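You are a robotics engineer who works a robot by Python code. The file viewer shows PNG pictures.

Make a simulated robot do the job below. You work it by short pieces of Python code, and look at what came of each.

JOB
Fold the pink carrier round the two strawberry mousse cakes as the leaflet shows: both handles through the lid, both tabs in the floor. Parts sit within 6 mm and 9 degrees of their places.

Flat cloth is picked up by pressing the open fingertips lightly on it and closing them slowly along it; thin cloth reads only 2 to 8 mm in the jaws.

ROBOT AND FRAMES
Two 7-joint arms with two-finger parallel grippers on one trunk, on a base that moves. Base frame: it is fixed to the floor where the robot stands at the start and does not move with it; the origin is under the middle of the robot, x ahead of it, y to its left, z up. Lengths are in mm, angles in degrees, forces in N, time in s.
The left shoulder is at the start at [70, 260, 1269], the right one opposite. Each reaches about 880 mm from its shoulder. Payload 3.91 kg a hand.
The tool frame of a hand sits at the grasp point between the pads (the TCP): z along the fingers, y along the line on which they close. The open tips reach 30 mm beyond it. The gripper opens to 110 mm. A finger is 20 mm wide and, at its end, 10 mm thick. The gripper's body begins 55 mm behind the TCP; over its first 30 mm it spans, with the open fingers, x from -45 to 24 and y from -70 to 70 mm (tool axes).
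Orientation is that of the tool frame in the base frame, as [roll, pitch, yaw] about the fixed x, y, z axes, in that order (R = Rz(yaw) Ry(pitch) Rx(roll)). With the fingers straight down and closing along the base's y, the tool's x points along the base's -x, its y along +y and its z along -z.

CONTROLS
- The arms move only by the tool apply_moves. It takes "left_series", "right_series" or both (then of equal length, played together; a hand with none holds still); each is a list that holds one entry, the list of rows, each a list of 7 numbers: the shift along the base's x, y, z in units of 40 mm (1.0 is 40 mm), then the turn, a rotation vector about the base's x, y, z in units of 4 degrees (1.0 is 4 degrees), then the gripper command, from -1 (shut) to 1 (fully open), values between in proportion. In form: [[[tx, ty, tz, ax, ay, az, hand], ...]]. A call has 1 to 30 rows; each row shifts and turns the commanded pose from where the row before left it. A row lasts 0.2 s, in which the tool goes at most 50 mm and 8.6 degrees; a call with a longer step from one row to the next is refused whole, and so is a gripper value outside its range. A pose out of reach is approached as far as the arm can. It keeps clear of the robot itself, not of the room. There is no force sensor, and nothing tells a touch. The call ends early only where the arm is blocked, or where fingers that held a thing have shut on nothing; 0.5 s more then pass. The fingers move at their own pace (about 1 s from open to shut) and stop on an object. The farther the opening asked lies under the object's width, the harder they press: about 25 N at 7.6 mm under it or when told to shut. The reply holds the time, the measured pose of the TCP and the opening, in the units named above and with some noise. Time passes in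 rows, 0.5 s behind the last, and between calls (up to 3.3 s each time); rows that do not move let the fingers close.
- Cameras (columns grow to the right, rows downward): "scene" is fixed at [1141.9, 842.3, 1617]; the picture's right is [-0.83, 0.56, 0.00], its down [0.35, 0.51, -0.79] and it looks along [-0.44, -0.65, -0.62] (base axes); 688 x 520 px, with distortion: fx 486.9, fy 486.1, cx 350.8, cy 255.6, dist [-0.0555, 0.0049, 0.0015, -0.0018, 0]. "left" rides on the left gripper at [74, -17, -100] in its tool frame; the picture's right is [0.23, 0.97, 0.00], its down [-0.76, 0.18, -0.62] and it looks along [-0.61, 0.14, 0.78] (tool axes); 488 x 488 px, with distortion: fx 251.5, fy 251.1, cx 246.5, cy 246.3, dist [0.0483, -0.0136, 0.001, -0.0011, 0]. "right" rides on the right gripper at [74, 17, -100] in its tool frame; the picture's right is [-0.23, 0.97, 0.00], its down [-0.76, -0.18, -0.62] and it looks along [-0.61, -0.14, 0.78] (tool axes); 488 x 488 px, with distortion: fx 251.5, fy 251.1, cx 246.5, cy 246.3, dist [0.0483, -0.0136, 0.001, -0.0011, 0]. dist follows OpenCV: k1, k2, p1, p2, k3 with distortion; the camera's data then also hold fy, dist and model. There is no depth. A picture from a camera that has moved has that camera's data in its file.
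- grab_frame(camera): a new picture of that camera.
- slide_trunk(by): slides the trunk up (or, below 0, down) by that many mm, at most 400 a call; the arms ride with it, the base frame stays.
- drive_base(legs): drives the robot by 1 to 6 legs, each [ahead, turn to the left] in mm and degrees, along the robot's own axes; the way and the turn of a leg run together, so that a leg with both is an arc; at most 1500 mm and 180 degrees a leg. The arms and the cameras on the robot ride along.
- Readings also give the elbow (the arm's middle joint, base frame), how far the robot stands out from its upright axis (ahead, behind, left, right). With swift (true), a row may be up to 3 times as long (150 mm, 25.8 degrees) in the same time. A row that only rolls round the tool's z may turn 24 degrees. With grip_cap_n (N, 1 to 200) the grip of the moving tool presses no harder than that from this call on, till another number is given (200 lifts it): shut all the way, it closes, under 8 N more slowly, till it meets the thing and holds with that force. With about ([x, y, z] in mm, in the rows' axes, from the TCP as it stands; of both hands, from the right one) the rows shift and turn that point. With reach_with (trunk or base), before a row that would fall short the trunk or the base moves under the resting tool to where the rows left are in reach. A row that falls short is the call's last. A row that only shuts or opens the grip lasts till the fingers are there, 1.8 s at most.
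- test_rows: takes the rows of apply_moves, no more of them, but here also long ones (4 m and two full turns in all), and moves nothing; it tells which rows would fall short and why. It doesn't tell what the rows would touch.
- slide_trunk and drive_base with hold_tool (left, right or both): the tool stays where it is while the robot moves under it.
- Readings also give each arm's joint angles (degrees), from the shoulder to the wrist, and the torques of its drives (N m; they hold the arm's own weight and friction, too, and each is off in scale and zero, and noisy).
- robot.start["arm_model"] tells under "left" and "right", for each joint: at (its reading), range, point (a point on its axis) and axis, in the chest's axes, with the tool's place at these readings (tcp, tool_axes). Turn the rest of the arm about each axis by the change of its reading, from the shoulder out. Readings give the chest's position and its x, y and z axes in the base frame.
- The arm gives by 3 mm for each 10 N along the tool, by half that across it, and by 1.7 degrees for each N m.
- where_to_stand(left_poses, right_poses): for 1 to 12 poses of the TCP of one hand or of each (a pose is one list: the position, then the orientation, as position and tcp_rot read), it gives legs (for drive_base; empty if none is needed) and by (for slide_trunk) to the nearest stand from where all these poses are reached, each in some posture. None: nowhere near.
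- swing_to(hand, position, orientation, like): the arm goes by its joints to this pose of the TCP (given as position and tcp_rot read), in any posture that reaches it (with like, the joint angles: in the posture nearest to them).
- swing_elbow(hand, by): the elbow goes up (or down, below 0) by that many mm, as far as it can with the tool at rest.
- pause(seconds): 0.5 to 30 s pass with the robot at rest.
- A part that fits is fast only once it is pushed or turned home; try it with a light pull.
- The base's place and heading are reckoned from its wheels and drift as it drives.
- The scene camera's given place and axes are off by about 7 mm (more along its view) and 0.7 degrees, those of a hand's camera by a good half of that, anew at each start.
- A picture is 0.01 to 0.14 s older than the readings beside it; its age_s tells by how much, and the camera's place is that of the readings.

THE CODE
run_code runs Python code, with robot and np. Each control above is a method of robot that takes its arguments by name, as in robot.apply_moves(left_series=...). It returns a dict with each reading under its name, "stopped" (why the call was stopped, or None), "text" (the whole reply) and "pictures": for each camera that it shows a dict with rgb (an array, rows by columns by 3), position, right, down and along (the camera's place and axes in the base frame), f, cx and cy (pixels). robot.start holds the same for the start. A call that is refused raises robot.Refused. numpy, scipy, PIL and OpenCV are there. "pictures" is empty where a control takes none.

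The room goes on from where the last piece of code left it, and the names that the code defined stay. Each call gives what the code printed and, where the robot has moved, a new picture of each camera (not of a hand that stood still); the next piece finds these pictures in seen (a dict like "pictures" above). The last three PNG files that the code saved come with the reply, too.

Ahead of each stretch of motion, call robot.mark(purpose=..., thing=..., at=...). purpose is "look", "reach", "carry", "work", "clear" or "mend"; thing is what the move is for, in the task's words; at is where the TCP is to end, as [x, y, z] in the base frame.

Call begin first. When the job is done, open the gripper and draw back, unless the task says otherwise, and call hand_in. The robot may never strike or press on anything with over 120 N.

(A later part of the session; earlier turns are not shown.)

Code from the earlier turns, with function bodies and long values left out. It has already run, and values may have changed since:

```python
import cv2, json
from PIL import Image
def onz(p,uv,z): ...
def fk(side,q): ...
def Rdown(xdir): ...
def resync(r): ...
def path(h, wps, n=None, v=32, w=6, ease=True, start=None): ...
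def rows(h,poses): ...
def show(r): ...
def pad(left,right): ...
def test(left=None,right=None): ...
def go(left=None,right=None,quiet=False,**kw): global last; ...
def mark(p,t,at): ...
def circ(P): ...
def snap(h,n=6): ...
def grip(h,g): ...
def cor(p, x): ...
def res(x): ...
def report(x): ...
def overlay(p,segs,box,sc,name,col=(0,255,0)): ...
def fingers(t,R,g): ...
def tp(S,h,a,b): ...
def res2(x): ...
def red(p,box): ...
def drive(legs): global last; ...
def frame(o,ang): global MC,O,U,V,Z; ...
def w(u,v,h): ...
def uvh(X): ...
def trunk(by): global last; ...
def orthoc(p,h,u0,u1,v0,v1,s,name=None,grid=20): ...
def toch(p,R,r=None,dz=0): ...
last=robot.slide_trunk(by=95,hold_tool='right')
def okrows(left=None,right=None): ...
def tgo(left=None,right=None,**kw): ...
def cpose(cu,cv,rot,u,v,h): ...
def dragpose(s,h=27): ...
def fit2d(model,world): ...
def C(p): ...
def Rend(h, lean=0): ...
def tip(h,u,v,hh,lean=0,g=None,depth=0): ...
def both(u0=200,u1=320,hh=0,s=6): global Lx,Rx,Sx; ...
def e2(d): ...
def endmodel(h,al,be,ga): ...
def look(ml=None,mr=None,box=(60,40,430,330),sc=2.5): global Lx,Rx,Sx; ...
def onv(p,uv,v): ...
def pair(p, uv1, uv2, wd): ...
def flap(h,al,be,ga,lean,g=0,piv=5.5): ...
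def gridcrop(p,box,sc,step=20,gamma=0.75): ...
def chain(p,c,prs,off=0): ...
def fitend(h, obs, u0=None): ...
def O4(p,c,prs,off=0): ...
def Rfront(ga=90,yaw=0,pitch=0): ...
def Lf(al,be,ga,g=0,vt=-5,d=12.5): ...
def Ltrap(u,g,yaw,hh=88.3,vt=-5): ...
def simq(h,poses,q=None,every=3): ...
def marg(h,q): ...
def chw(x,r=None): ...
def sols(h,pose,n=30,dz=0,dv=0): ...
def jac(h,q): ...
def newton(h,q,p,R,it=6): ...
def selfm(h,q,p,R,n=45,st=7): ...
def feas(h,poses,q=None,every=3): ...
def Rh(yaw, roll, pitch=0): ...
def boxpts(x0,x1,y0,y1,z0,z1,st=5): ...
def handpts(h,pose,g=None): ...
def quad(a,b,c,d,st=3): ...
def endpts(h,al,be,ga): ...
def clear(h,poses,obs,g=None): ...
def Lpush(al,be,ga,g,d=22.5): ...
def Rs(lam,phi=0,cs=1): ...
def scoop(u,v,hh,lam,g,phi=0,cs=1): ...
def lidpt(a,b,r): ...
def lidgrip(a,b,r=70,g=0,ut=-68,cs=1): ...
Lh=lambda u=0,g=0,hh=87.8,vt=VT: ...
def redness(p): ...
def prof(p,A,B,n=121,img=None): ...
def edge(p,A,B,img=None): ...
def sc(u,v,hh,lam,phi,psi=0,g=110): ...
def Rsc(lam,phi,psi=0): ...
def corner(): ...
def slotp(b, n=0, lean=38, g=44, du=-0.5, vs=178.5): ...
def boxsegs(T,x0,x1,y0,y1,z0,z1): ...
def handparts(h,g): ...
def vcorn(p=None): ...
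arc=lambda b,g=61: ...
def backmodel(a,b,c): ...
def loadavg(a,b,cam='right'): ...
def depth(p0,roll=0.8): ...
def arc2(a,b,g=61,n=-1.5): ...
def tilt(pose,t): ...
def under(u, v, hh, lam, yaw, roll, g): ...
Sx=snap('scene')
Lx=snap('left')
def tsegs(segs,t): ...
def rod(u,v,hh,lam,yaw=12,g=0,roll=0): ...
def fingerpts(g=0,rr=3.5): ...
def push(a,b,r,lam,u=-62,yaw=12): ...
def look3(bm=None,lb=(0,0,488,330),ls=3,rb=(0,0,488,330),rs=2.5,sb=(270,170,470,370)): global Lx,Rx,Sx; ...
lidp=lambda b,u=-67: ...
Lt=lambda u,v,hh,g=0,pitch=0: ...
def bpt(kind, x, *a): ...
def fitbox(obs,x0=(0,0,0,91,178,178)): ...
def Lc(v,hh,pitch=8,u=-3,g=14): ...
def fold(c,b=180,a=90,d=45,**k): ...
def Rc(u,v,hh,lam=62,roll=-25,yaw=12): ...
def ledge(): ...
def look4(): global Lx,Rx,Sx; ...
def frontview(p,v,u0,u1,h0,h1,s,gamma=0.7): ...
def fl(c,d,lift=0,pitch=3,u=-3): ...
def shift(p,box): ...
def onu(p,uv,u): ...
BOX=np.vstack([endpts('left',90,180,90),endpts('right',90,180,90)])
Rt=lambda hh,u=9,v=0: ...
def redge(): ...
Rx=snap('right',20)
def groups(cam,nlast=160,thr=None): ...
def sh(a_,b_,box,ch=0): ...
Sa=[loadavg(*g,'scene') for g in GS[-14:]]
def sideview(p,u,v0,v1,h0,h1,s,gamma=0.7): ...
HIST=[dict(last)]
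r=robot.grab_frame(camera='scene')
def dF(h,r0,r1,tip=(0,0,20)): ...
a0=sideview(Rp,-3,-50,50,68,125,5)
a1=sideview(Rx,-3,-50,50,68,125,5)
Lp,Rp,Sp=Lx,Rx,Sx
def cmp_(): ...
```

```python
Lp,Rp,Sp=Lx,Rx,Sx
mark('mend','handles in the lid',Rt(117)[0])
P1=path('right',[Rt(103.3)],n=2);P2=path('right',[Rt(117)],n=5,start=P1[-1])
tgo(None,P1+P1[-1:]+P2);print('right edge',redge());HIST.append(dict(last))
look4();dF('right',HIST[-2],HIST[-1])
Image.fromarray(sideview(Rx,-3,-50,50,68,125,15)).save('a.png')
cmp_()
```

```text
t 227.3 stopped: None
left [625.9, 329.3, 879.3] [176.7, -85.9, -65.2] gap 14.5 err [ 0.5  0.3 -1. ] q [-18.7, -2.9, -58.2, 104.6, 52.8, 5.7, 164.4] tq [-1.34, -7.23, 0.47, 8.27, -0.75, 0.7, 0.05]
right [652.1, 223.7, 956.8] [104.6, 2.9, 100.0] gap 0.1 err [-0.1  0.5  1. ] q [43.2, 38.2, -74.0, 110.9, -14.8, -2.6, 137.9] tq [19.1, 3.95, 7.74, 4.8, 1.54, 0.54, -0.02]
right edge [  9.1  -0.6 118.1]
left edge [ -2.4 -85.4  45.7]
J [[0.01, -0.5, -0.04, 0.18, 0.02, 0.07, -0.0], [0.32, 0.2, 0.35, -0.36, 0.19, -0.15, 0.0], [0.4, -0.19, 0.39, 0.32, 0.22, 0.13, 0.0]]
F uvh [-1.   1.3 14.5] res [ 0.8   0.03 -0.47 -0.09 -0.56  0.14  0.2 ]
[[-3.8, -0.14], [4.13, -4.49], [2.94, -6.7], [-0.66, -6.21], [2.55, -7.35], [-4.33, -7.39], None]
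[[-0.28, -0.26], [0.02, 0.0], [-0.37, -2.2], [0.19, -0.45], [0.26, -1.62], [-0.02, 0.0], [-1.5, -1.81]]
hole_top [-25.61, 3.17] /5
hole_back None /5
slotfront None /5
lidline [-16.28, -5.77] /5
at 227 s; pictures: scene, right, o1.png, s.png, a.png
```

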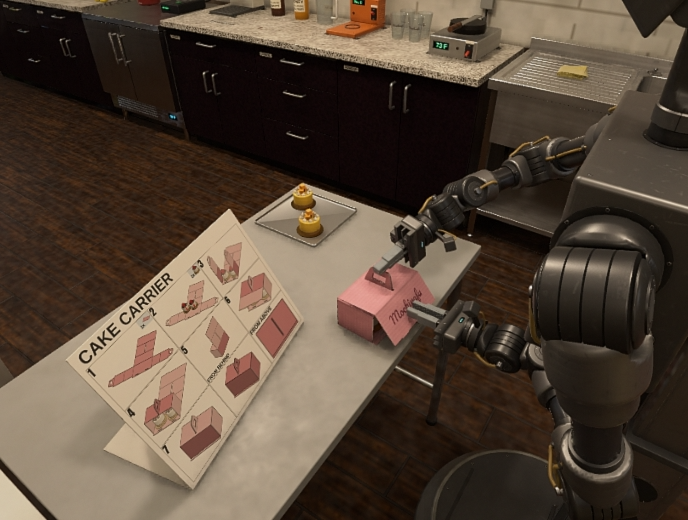

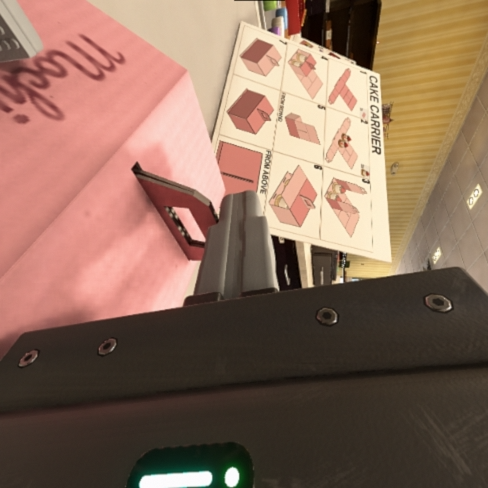

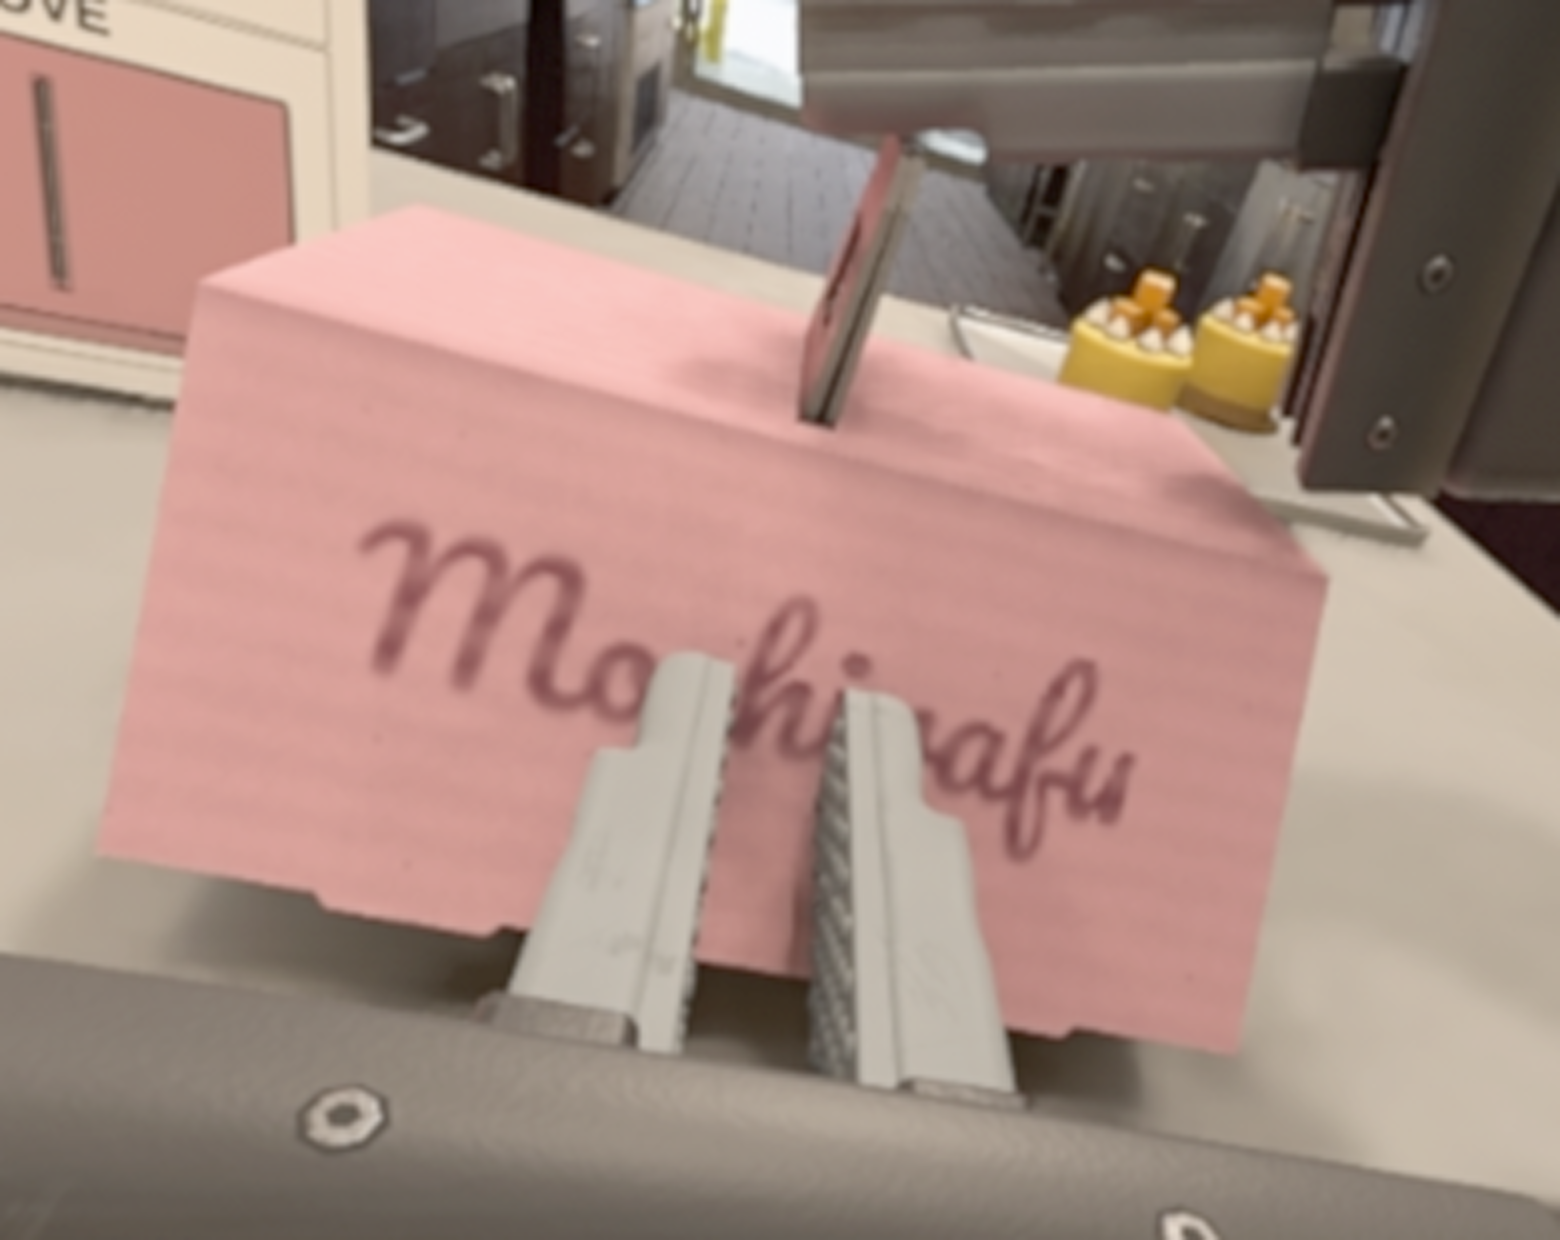

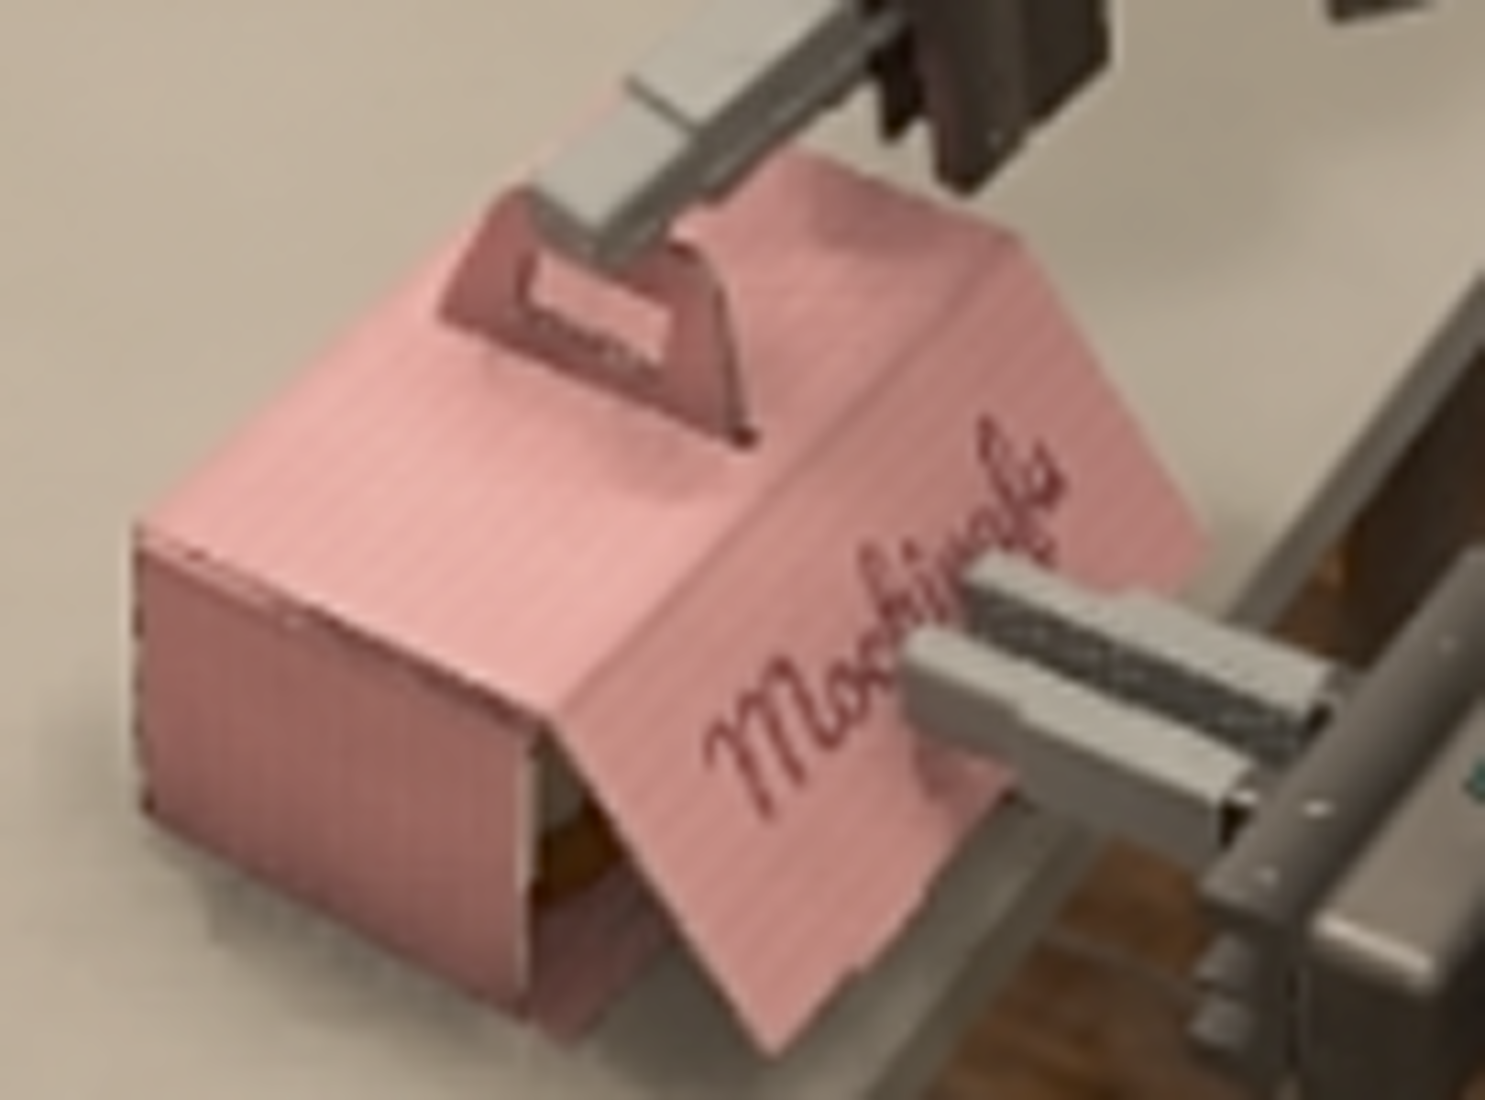

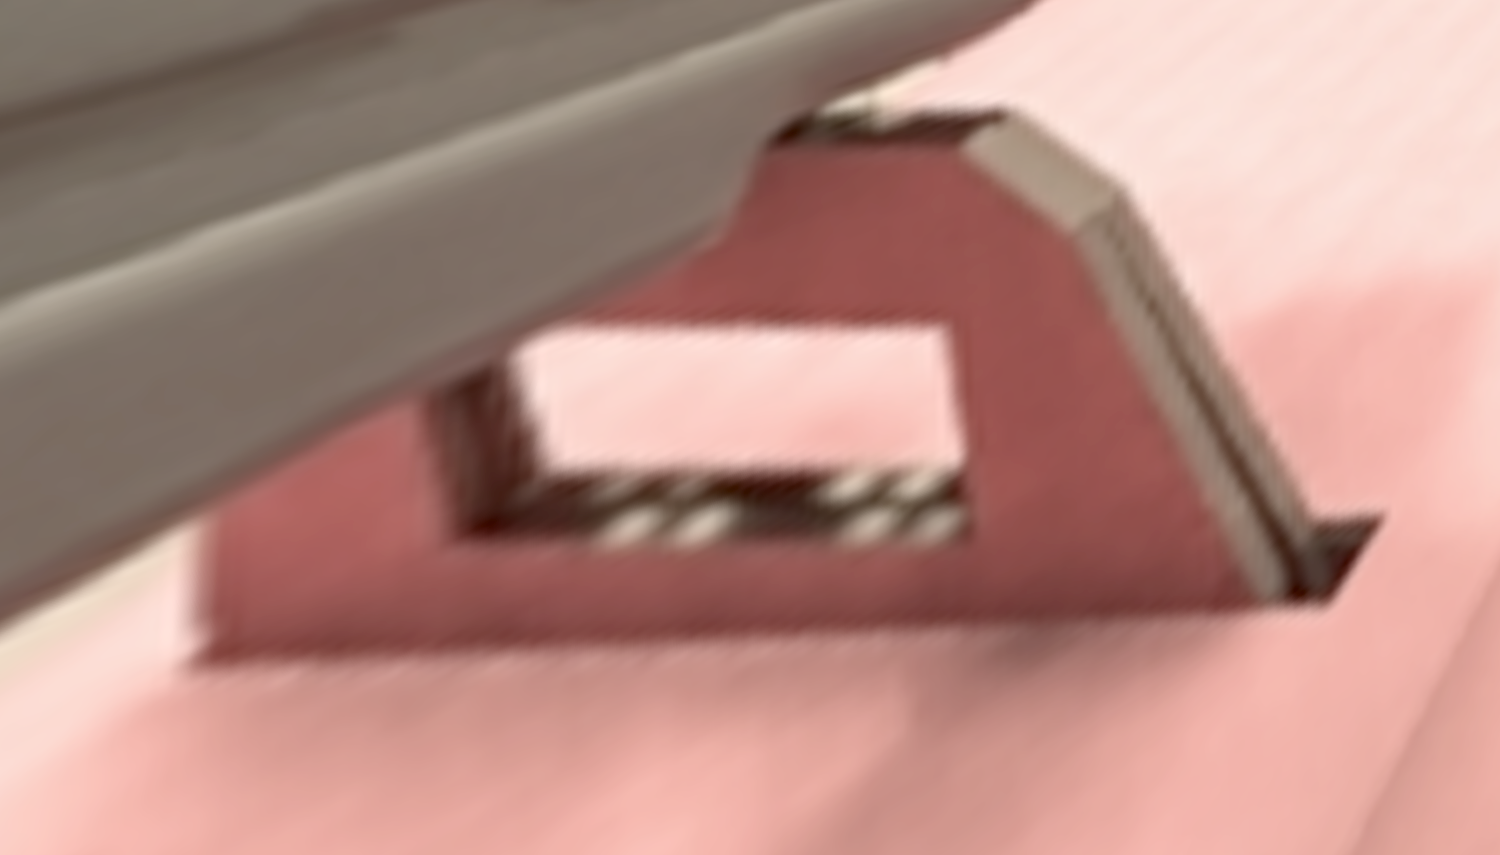

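```python
KC=np.array([-50.7,84.4])
def fl2(c,d,pitch=0,K=None,u=-3,off=0.3):
    K=KC if K is None else np.array(K,float);P=K+d*e2(c)+off*e2(c-90);return Lc(*P,pitch,u)
PR=path('right',[Rc(-18,12,119,72,-5),Rc(-38,44,95,64,-21),Rc(-42,50,81.5),Rc(-42,46,77)],n=9)
PL=path('left',[fl2(227.5,62,3),fl2(228.5,72,2)],n=9)
PL2=path('left',[fl2(c,np.interp(c,[228.5,269],[72,65]),np.interp(c,[228.5,269],[2,-1.5])) for c in(236,244,252,260,269)],n=10,start=PL[-1])
print(okrows(PL+PL2,PR));q=simq('left',PL+PL2);clear('right',PR[:-2],{'box':BOX})
for p in (PL[-1],PL2[-1]):
    hp=handpts('left',p,None);print({k:(uvh(v_)[:,1].max().round(),uvh(v_)[:,2].min().round()) for k,v_ in hp.items()})
for p in PR:print(uvh(p[0]+p[1]@np.array([0,-10,30.])).round(1))
```

```text
True
0 [-19.  -3. -58. 104.  53.   6. 165.] 0.0 elbow [ 190. -518.   88.]
3 [-19.  -3. -58. 103.  53.   8. 166.] 0.0 elbow [ 191. -521.   89.]
6 [-19.  -2. -58. 101.  53.  10. 167.] 0.0 elbow [ 193. -523.   89.]
9 [-19.  -2. -58. 100.  53.  12. 169.] 0.0 elbow [ 193. -522.   89.]
12 [-20.  -4. -53.  97.  47.  14. 169.] 0.0 elbow [ 181. -522.   90.]
15 [-19.  -6. -49.  95.  43.  16. 169.] 0.0 elbow [ 170. -516.   91.]
18 [-18.  -7. -46.  93.  40.  17. 169.] 0.0 elbow [ 164. -509.   90.]
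box (np.float64(0.7), 0, 'f-')
{'f+': (np.float64(-98.0), np.float64(30.0)), 'f-': (np.float64(-98.0), np.float64(30.0)), 'body': (np.float64(-182.0), np.float64(-1.0)), 'cam': (np.float64(-215.0), np.float64(105.0)), 'wrist': (np.float64(-237.0), np.float64(-1.0))}
{'f+': (np.float64(-52.0), np.float64(14.0)), 'f-': (np.float64(-52.0), np.float64(14.0)), 'body': (np.float64(-136.0), np.float64(-19.0)), 'cam': (np.float64(-174.0), np.float64(85.0)), 'wrist': (np.float64(-191.0), np.float64(-27.0))}
[ -3.1   4.2 118.4]
[-16.4  10.3 119.1]
[-22.   18.4 117.6]
[-26.8  26.2 113.6]
[-31.1  33.2 107.8]
[-35.   39.3 100.9]
[-38.5  44.8  94. ]
[-41.5  49.8  85. ]
[-42.  46.  77.]
at 227 s; pictures: scene
```

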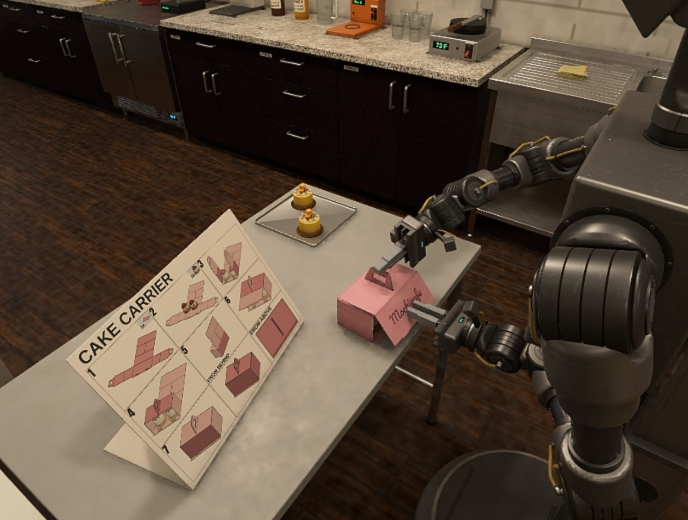

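```python
Lp,Rp,Sp=Lx,Rx,Sx
PR=path('right',[Rc(3,3,123.5,75,0),Rc(-16,12,123,72,-5),Rc(-38,44,95,64,-21),Rc(-42,50,81.5)],n=9)
PR+=path('right',[Rc(-42,46,77)],n=2,start=PR[-1])
PL=path('left',[fl2(227.5,62,3),fl2(228.5,72,2)],n=11)
dd=lambda c:np.interp(c,[228.5,269],[72,65]);pp_=lambda c:np.interp(c,[228.5,269],[2,-1.5])
PL2=path('left',[fl2(c,dd(c),pp_(c)) for c in(236,244,252,260)],n=7,start=PL[-1])
mark('work','front wall of the carrier',PL2[-1][0])
tgo(PL+PL2,PR);HIST.append(dict(last));print(redge())
look4()
SB=[(332,292,346,304),(332,318,346,330),(366,311,380,324),(362,274,372,285),(386,284,398,297)]
print([sh(Sp,Sx,b_) for b_ in SB]);print([sh(Sa[-1],Sx,b_) for b_ in SB])
```

```text
t 231.3 stopped: None
left [634.0, 309.3, 849.4] [-12.6, -89.4, 124.0] gap 14.5 err [ 0.6  0.6 -0.6] q [-17.5, -5.1, -51.2, 94.4, 46.0, 14.7, 170.4] tq [-0.45, -8.22, 0.91, 8.8, -0.55, 0.95, 0.1]
right [628.7, 153.4, 922.7] [121.9, -19.2, 100.0] gap 0.1 err [-0.8 -0.5  1.1] q [57.0, 36.3, -76.5, 93.4, -37.5, 13.0, 161.0] tq [18.73, 2.57, 6.02, 3.26, 0.38, 0.5, -0.06]
[-42.8  46.3  78.2]
left edge [ -2.2 -62.9  18.2]
[[0.12, 0.06], [0.08, 0.21], [-1.12, -0.39], [0.2, 0.12], [-0.81, -0.35]]
[[-0.15, -0.18], [0.12, 0.39], [-1.2, -2.57], [0.43, -0.37], [-0.47, -1.9]]
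at 231 s; pictures: scene, right, left, o1.png, s.png
```

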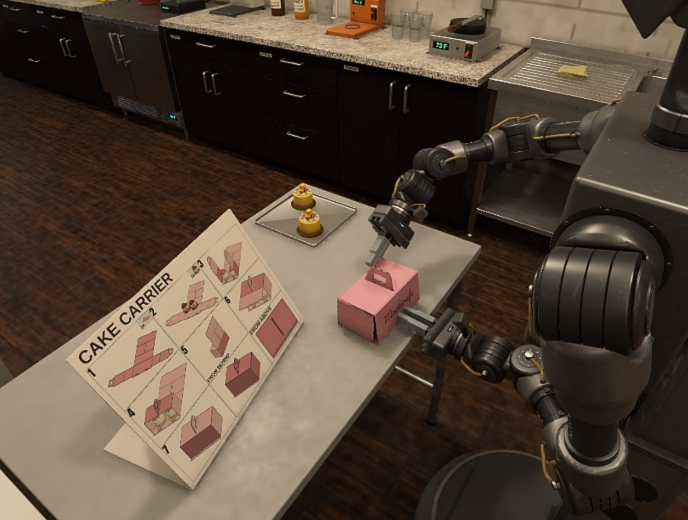

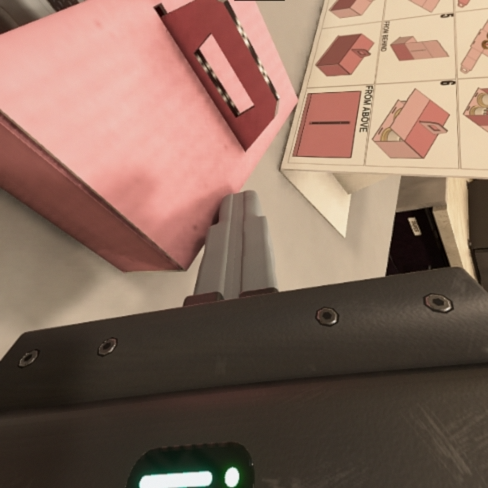

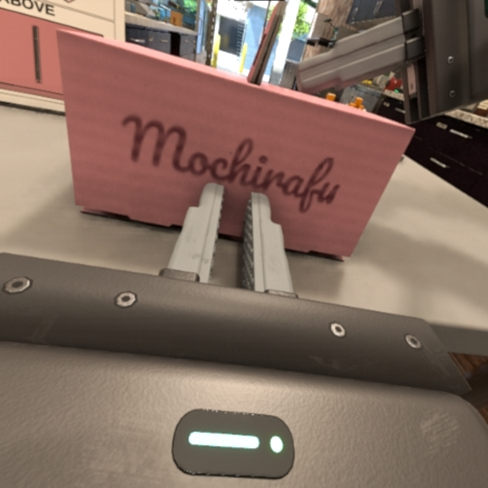

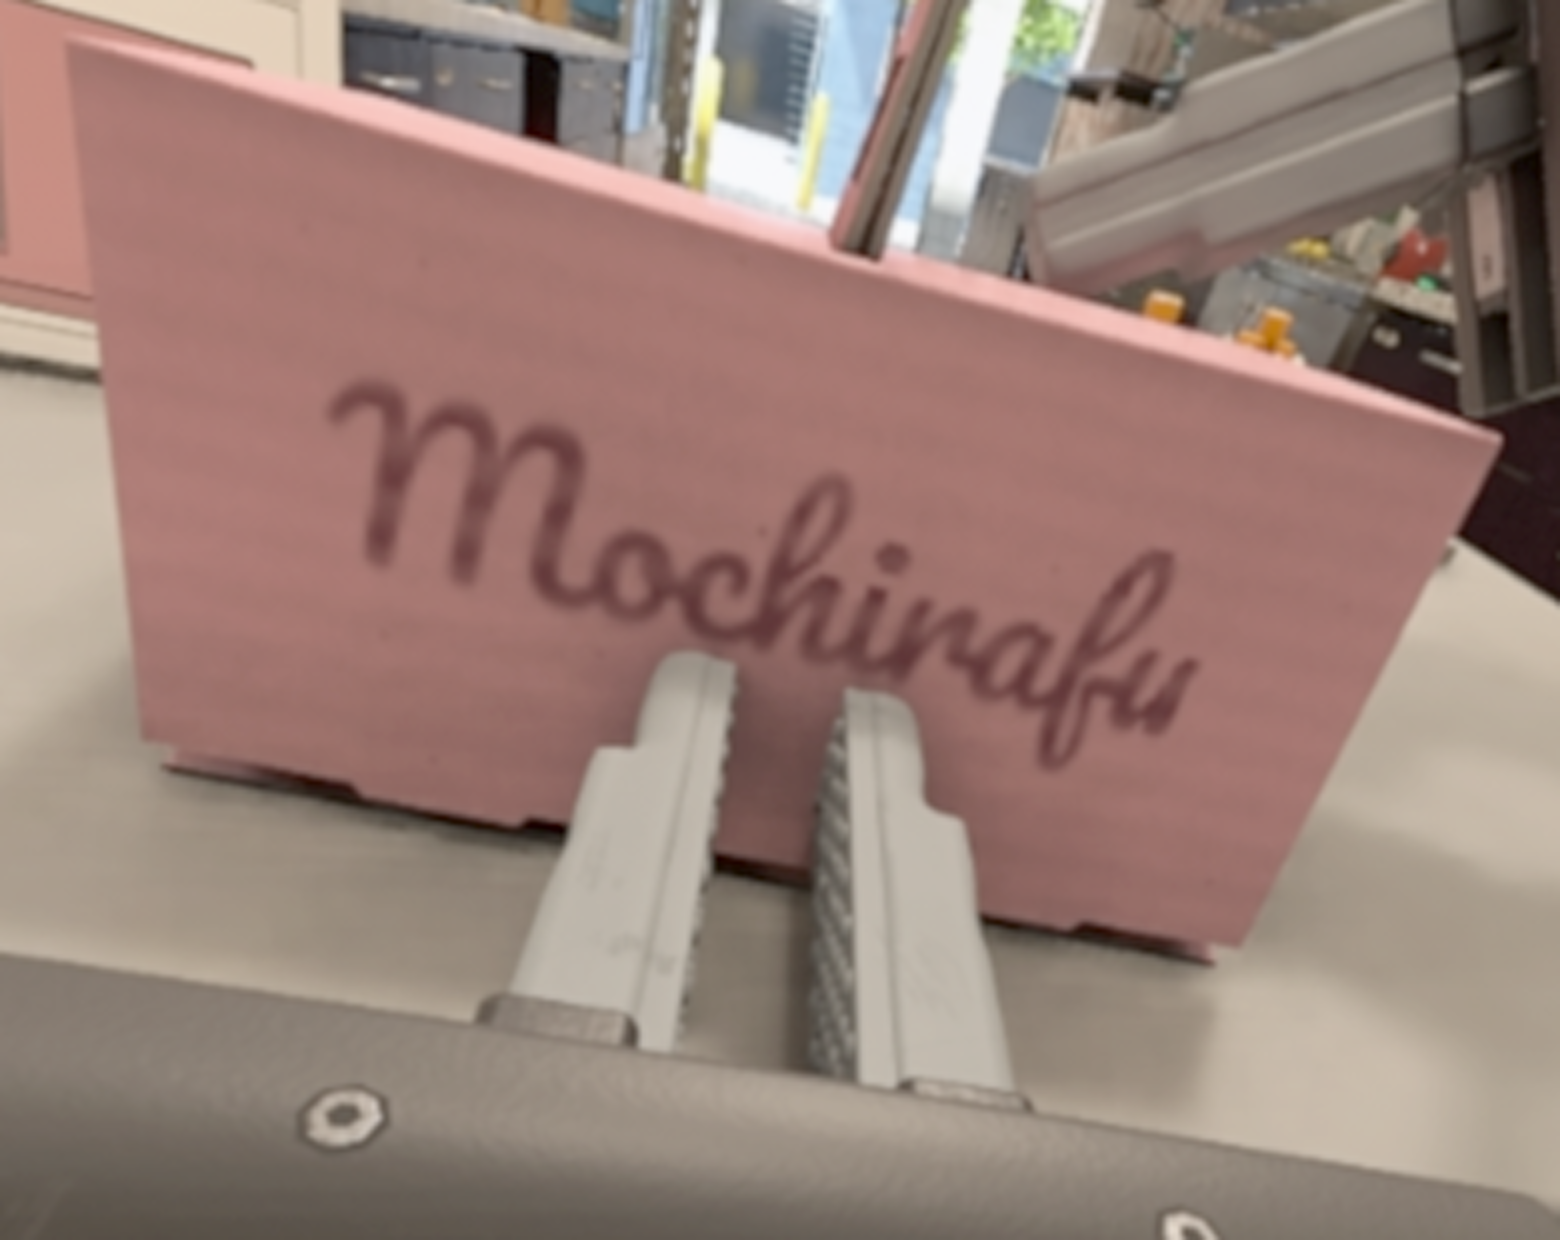

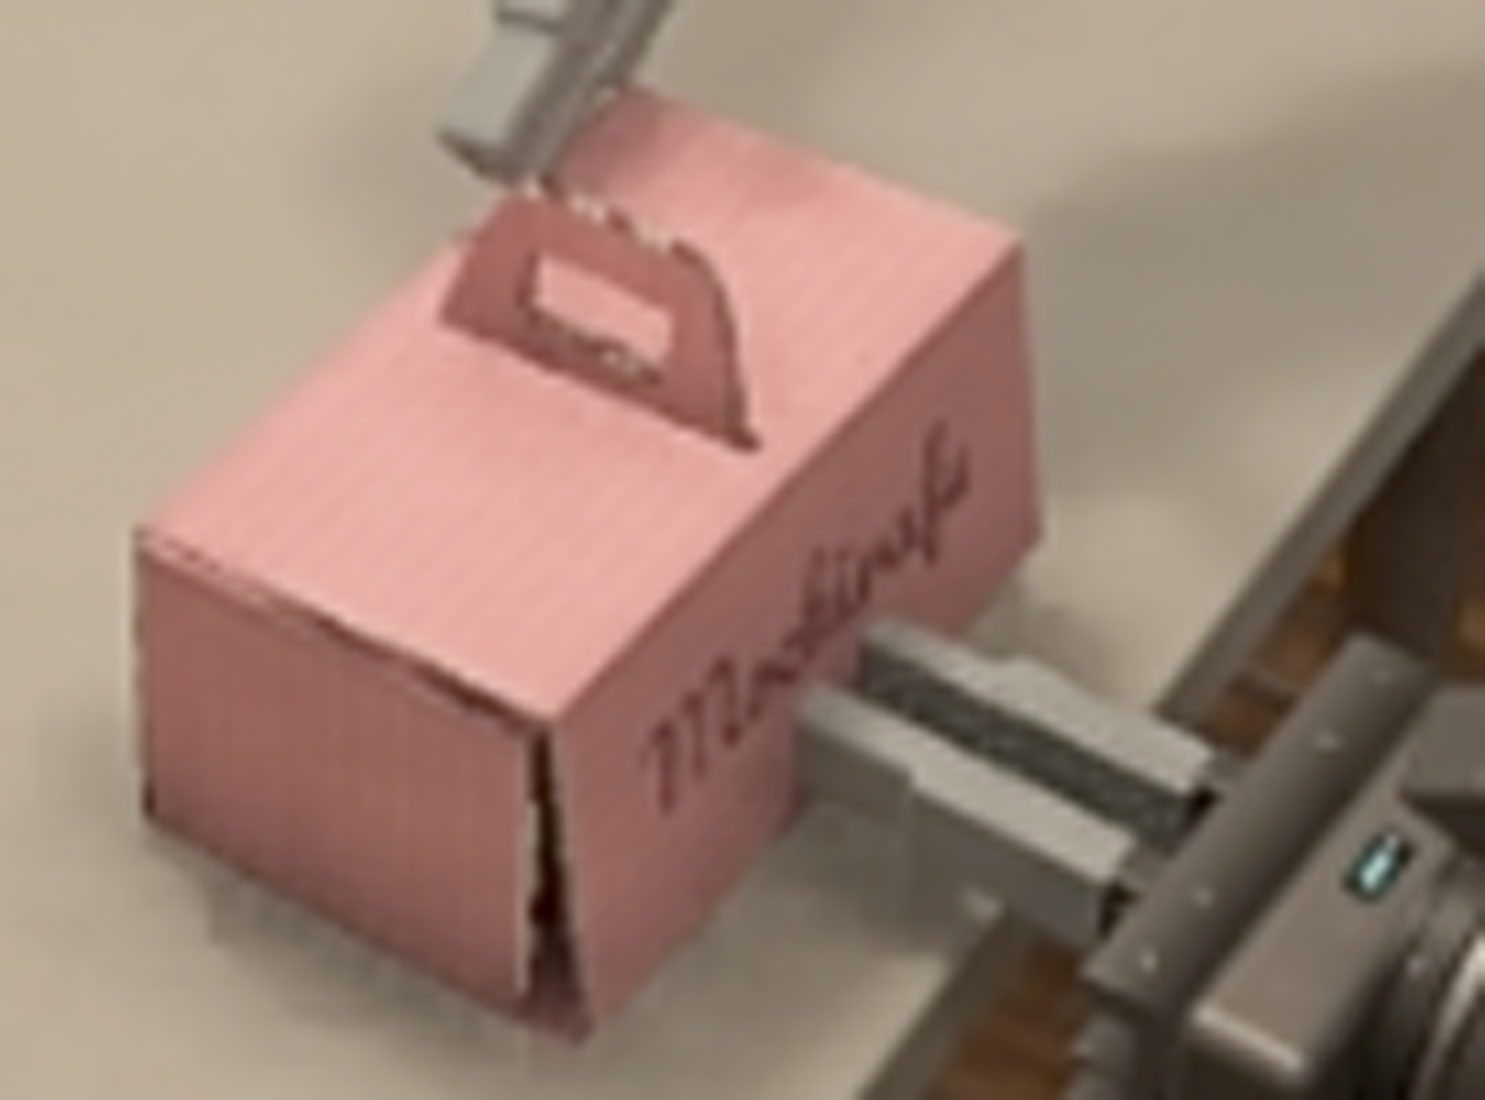

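```python
Lp,Rp,Sp=Lx,Rx,Sx
PL=path('left',[fl2(265,65.7,-1),fl2(270.3,65,-1.2)],n=4)
mark('work','front wall of the carrier',PL[-1][0])
tgo(PL,None);HIST.append(dict(last));print(redge())
look4()
print([sh(Sp,Sx,b_) for b_ in SB])
Image.fromarray(np.vstack([gridcrop(Lx,(55,185,215,245),10),gridcrop(Lx,(230,220,390,280),10)])).save('a.png')
```

```text
t 232.5 stopped: None
left [638.4, 298.6, 850.4] [0.5, -88.7, 110.8] gap 14.5 err [0.7 0.9 0.1] q [-17.6, -6.8, -47.6, 93.6, 41.9, 15.7, 169.6] tq [-0.41, -7.86, 0.72, 8.14, -0.49, 0.75, 0.07]
right [628.6, 153.5, 922.7] [121.9, -19.2, 100.0] gap 0.1 err [-0.9 -0.4  1.1] q [57.0, 36.3, -76.5, 93.4, -37.5, 13.0, 161.0] tq [19.36, 3.34, 5.91, 3.41, 0.28, 0.56, -0.05]
[-42.8  46.1  78.2]
left edge [ -2.1 -51.3  19.6]
[[-0.05, 0.13], [-0.05, -0.08], [-0.04, -0.03], [0.01, 0.01], [-0.05, -0.06]]
at 232 s; pictures: scene, left, o1.png, s.png, a.png
```

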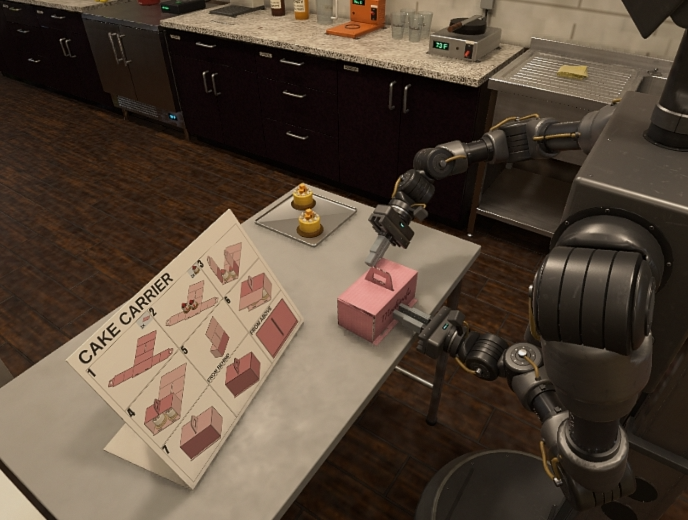

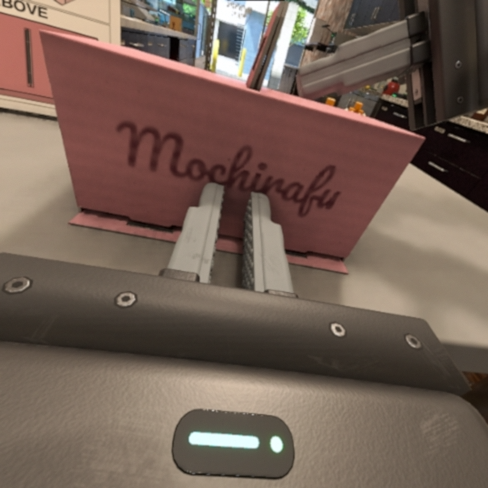

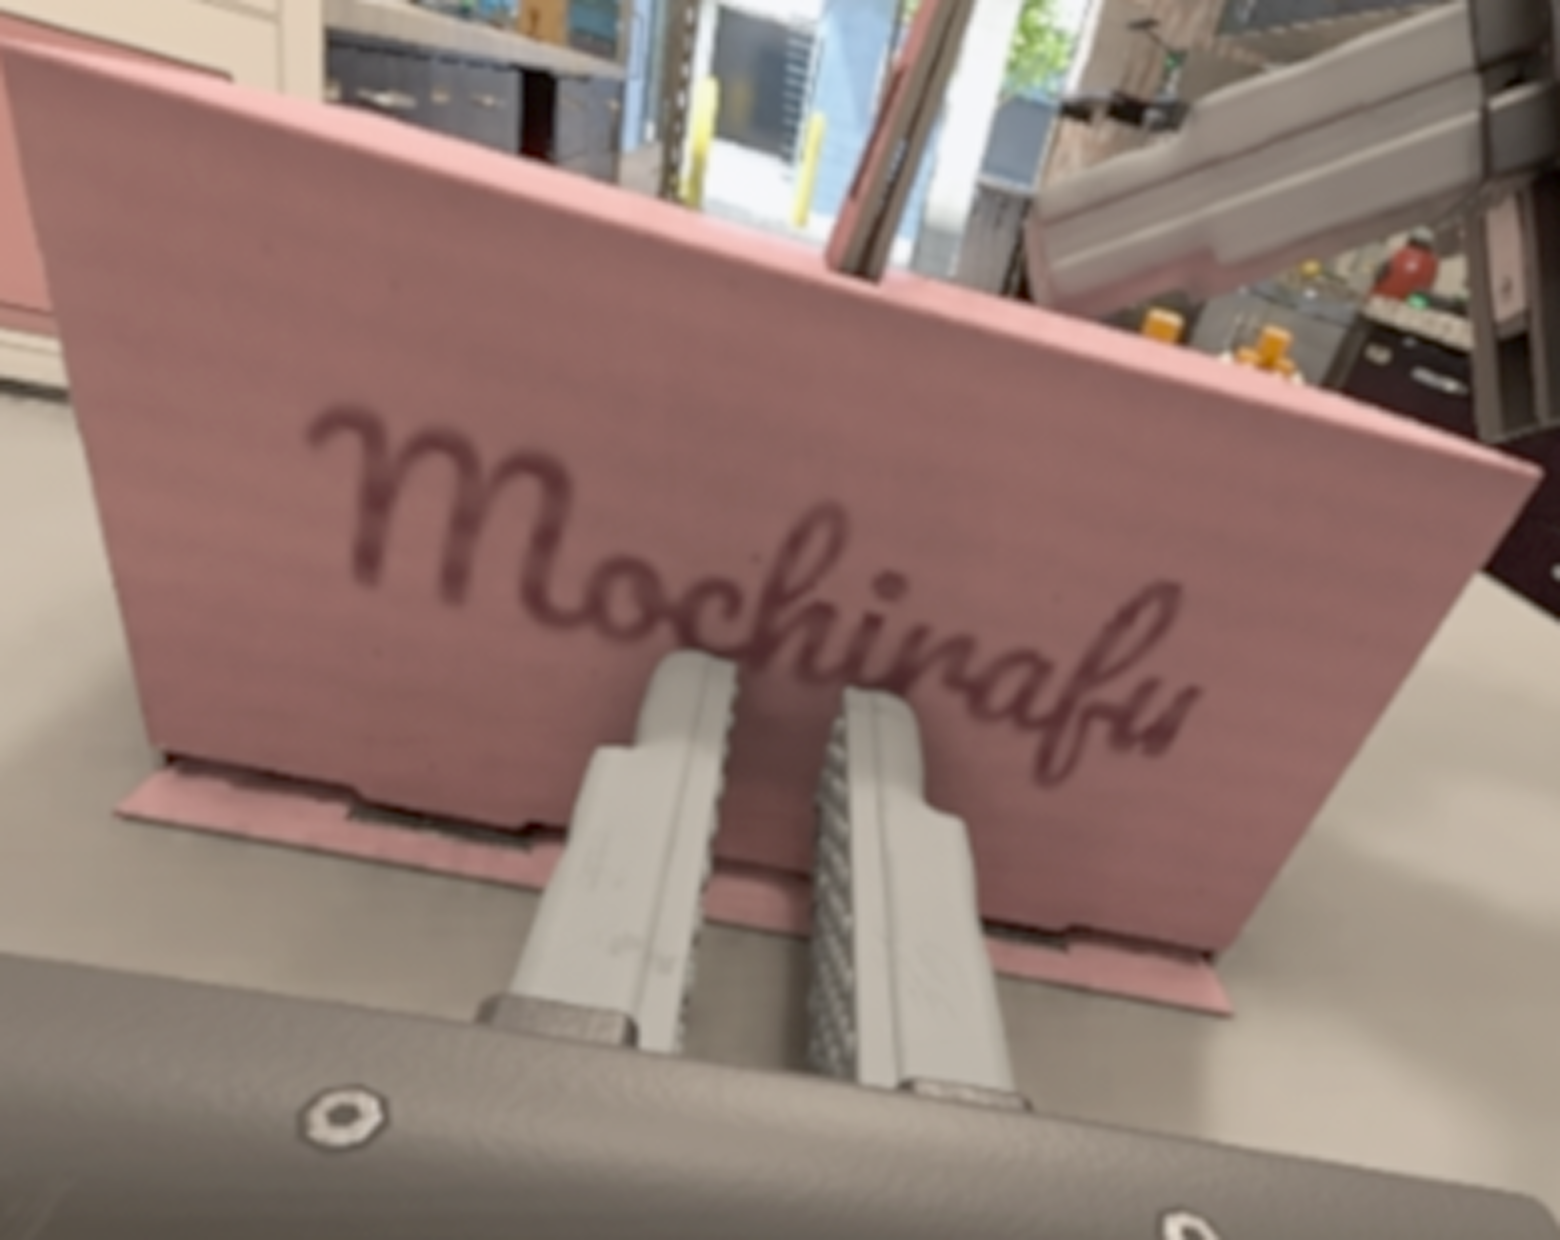

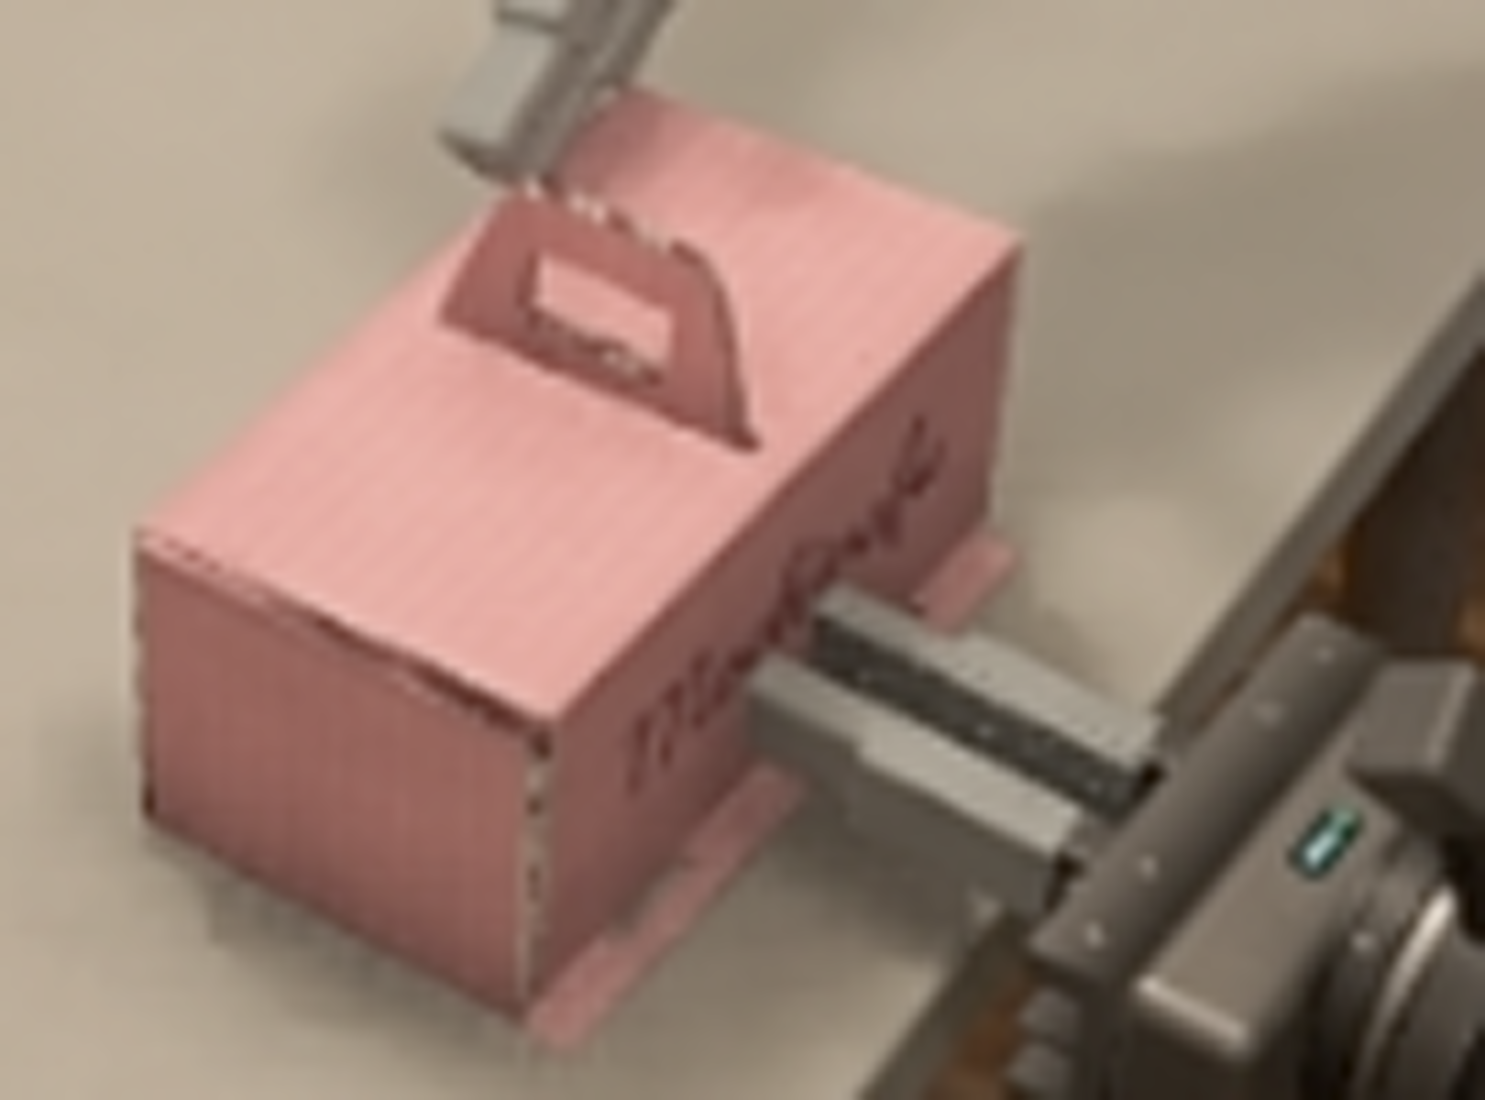

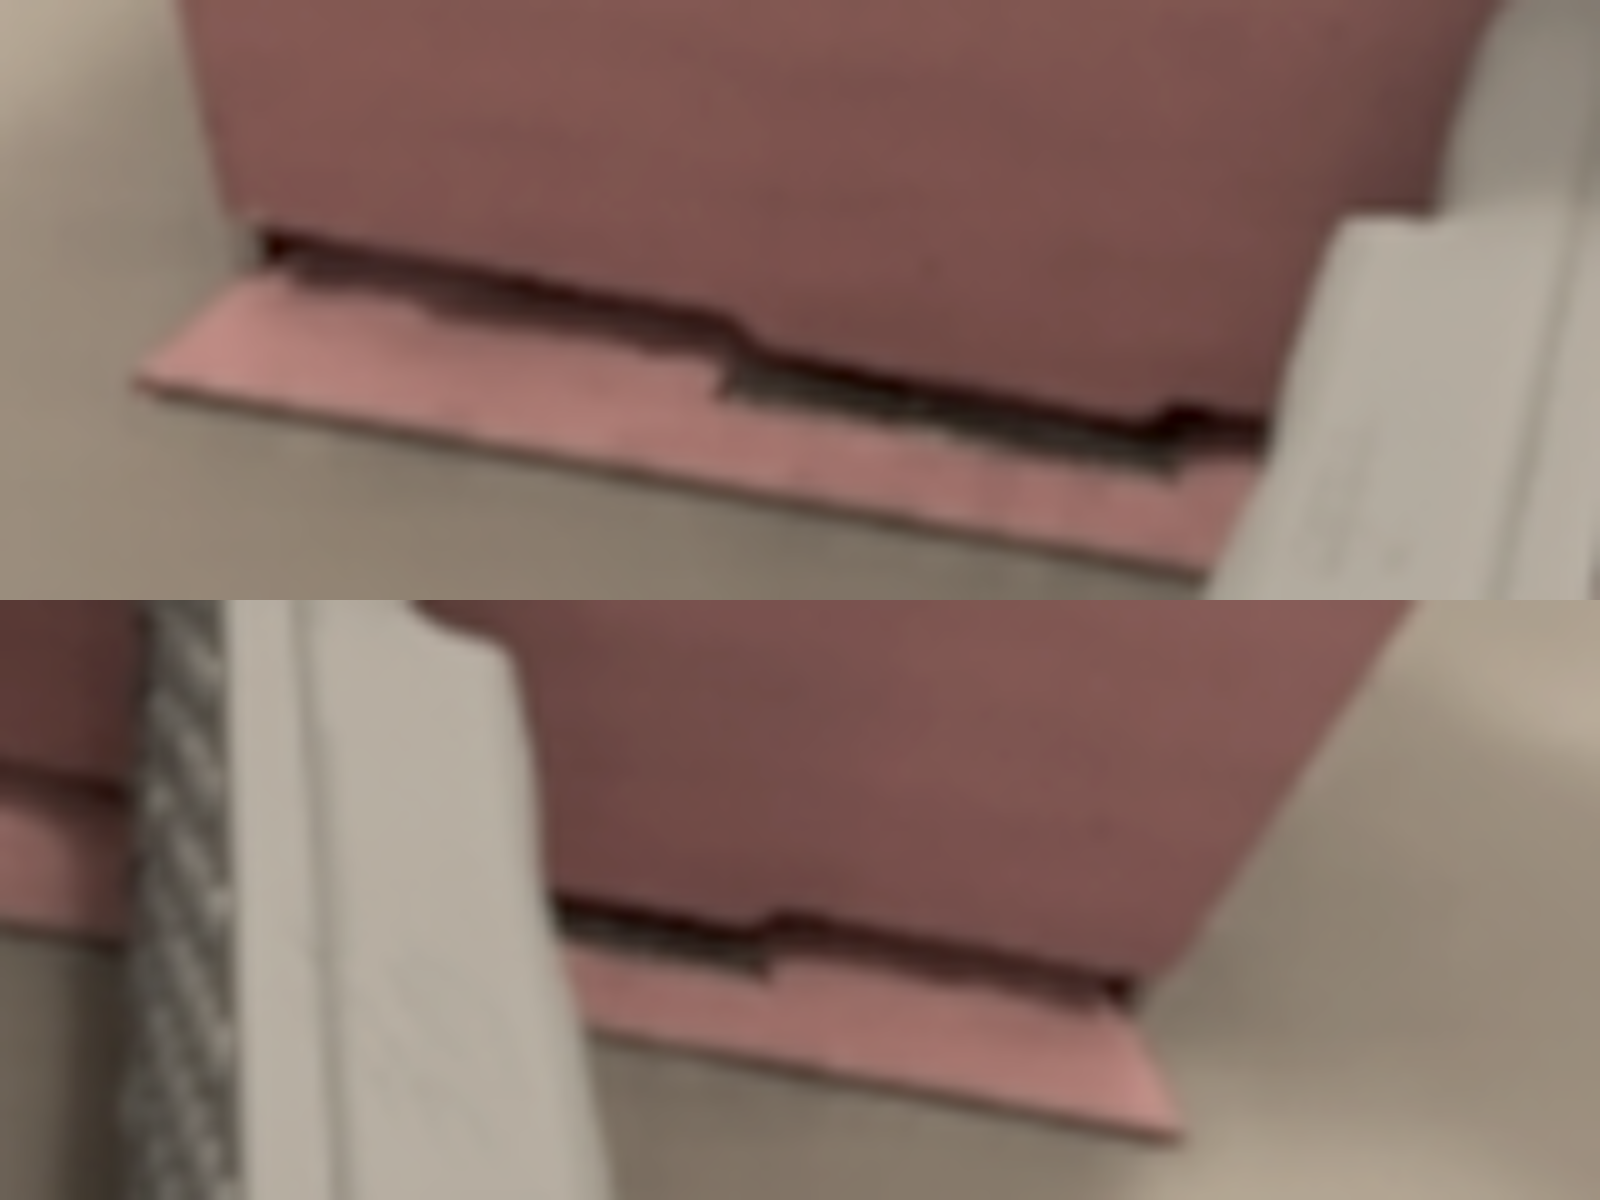

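```python
A_=lambda x,y:np.array([55+(x+.5)/10-.5,185+(y+.5)/10-.5]);B_=lambda x,y:np.array([230+(x+.5)/10-.5,220+(y-600+.5)/10-.5])
cL=C(Lx)
fz=lambda uv:uvh(onz(cL,uv,O[2]))
l0,l1=fz(A_(130,378)),fz(B_(1186,1134));print('lip',l0.round(1),l1.round(1))
print('slot front',fz(A_(710,398)).round(1),fz(A_(1180,484)).round(1),fz(B_(775,982)).round(1))
print('end wall feet',fz(A_(262,266)).round(1),fz(B_(1128,1006)).round(1))
uL,uR=l0[0],l1[0]
print('wall corners',onu(cL,A_(226,216),uL).round(1),onu(cL,B_(1168,980),uR).round(1))
print('cam',uvh(cL['position']).round(1))
Image.fromarray(np.hstack([gridcrop(Lx,(25,15,75,65),14),gridcrop(Lx,(390,115,440,165),14)])).save('a.png')
rr=Lx['rgb'].astype(float);ch_=np.clip(((rr[...,0]-rr[...,1])/(rr[...,0]+rr[...,1]+10))*800,0,255).astype(np.uint8)
Image.fromarray(np.hstack([cv2.resize(ch_[190:235,60:105],None,fx=16,fy=16,interpolation=cv2.INTER_CUBIC),cv2.resize(ch_[240:285,320:365],None,fx=16,fy=16,interpolation=cv2.INTER_CUBIC)])).save('b.png')
```

```text
lip [ 87.1 -57.6   0. ] [-85.9 -58.7   0. ]
slot front [ 59.3 -49.8   0. ] [ 31.4 -49.9   0. ] [-58.7 -50.3   0. ]
end wall feet [ 86.5 -44.7   0. ] [-86.2 -45.6   0. ]
wall corners [ 87.1 -46.1   4.1] [-85.9 -48.2   4.7]
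cam [   7.7 -181.2   98.4]
at 232 s; pictures: a.png, b.png
```

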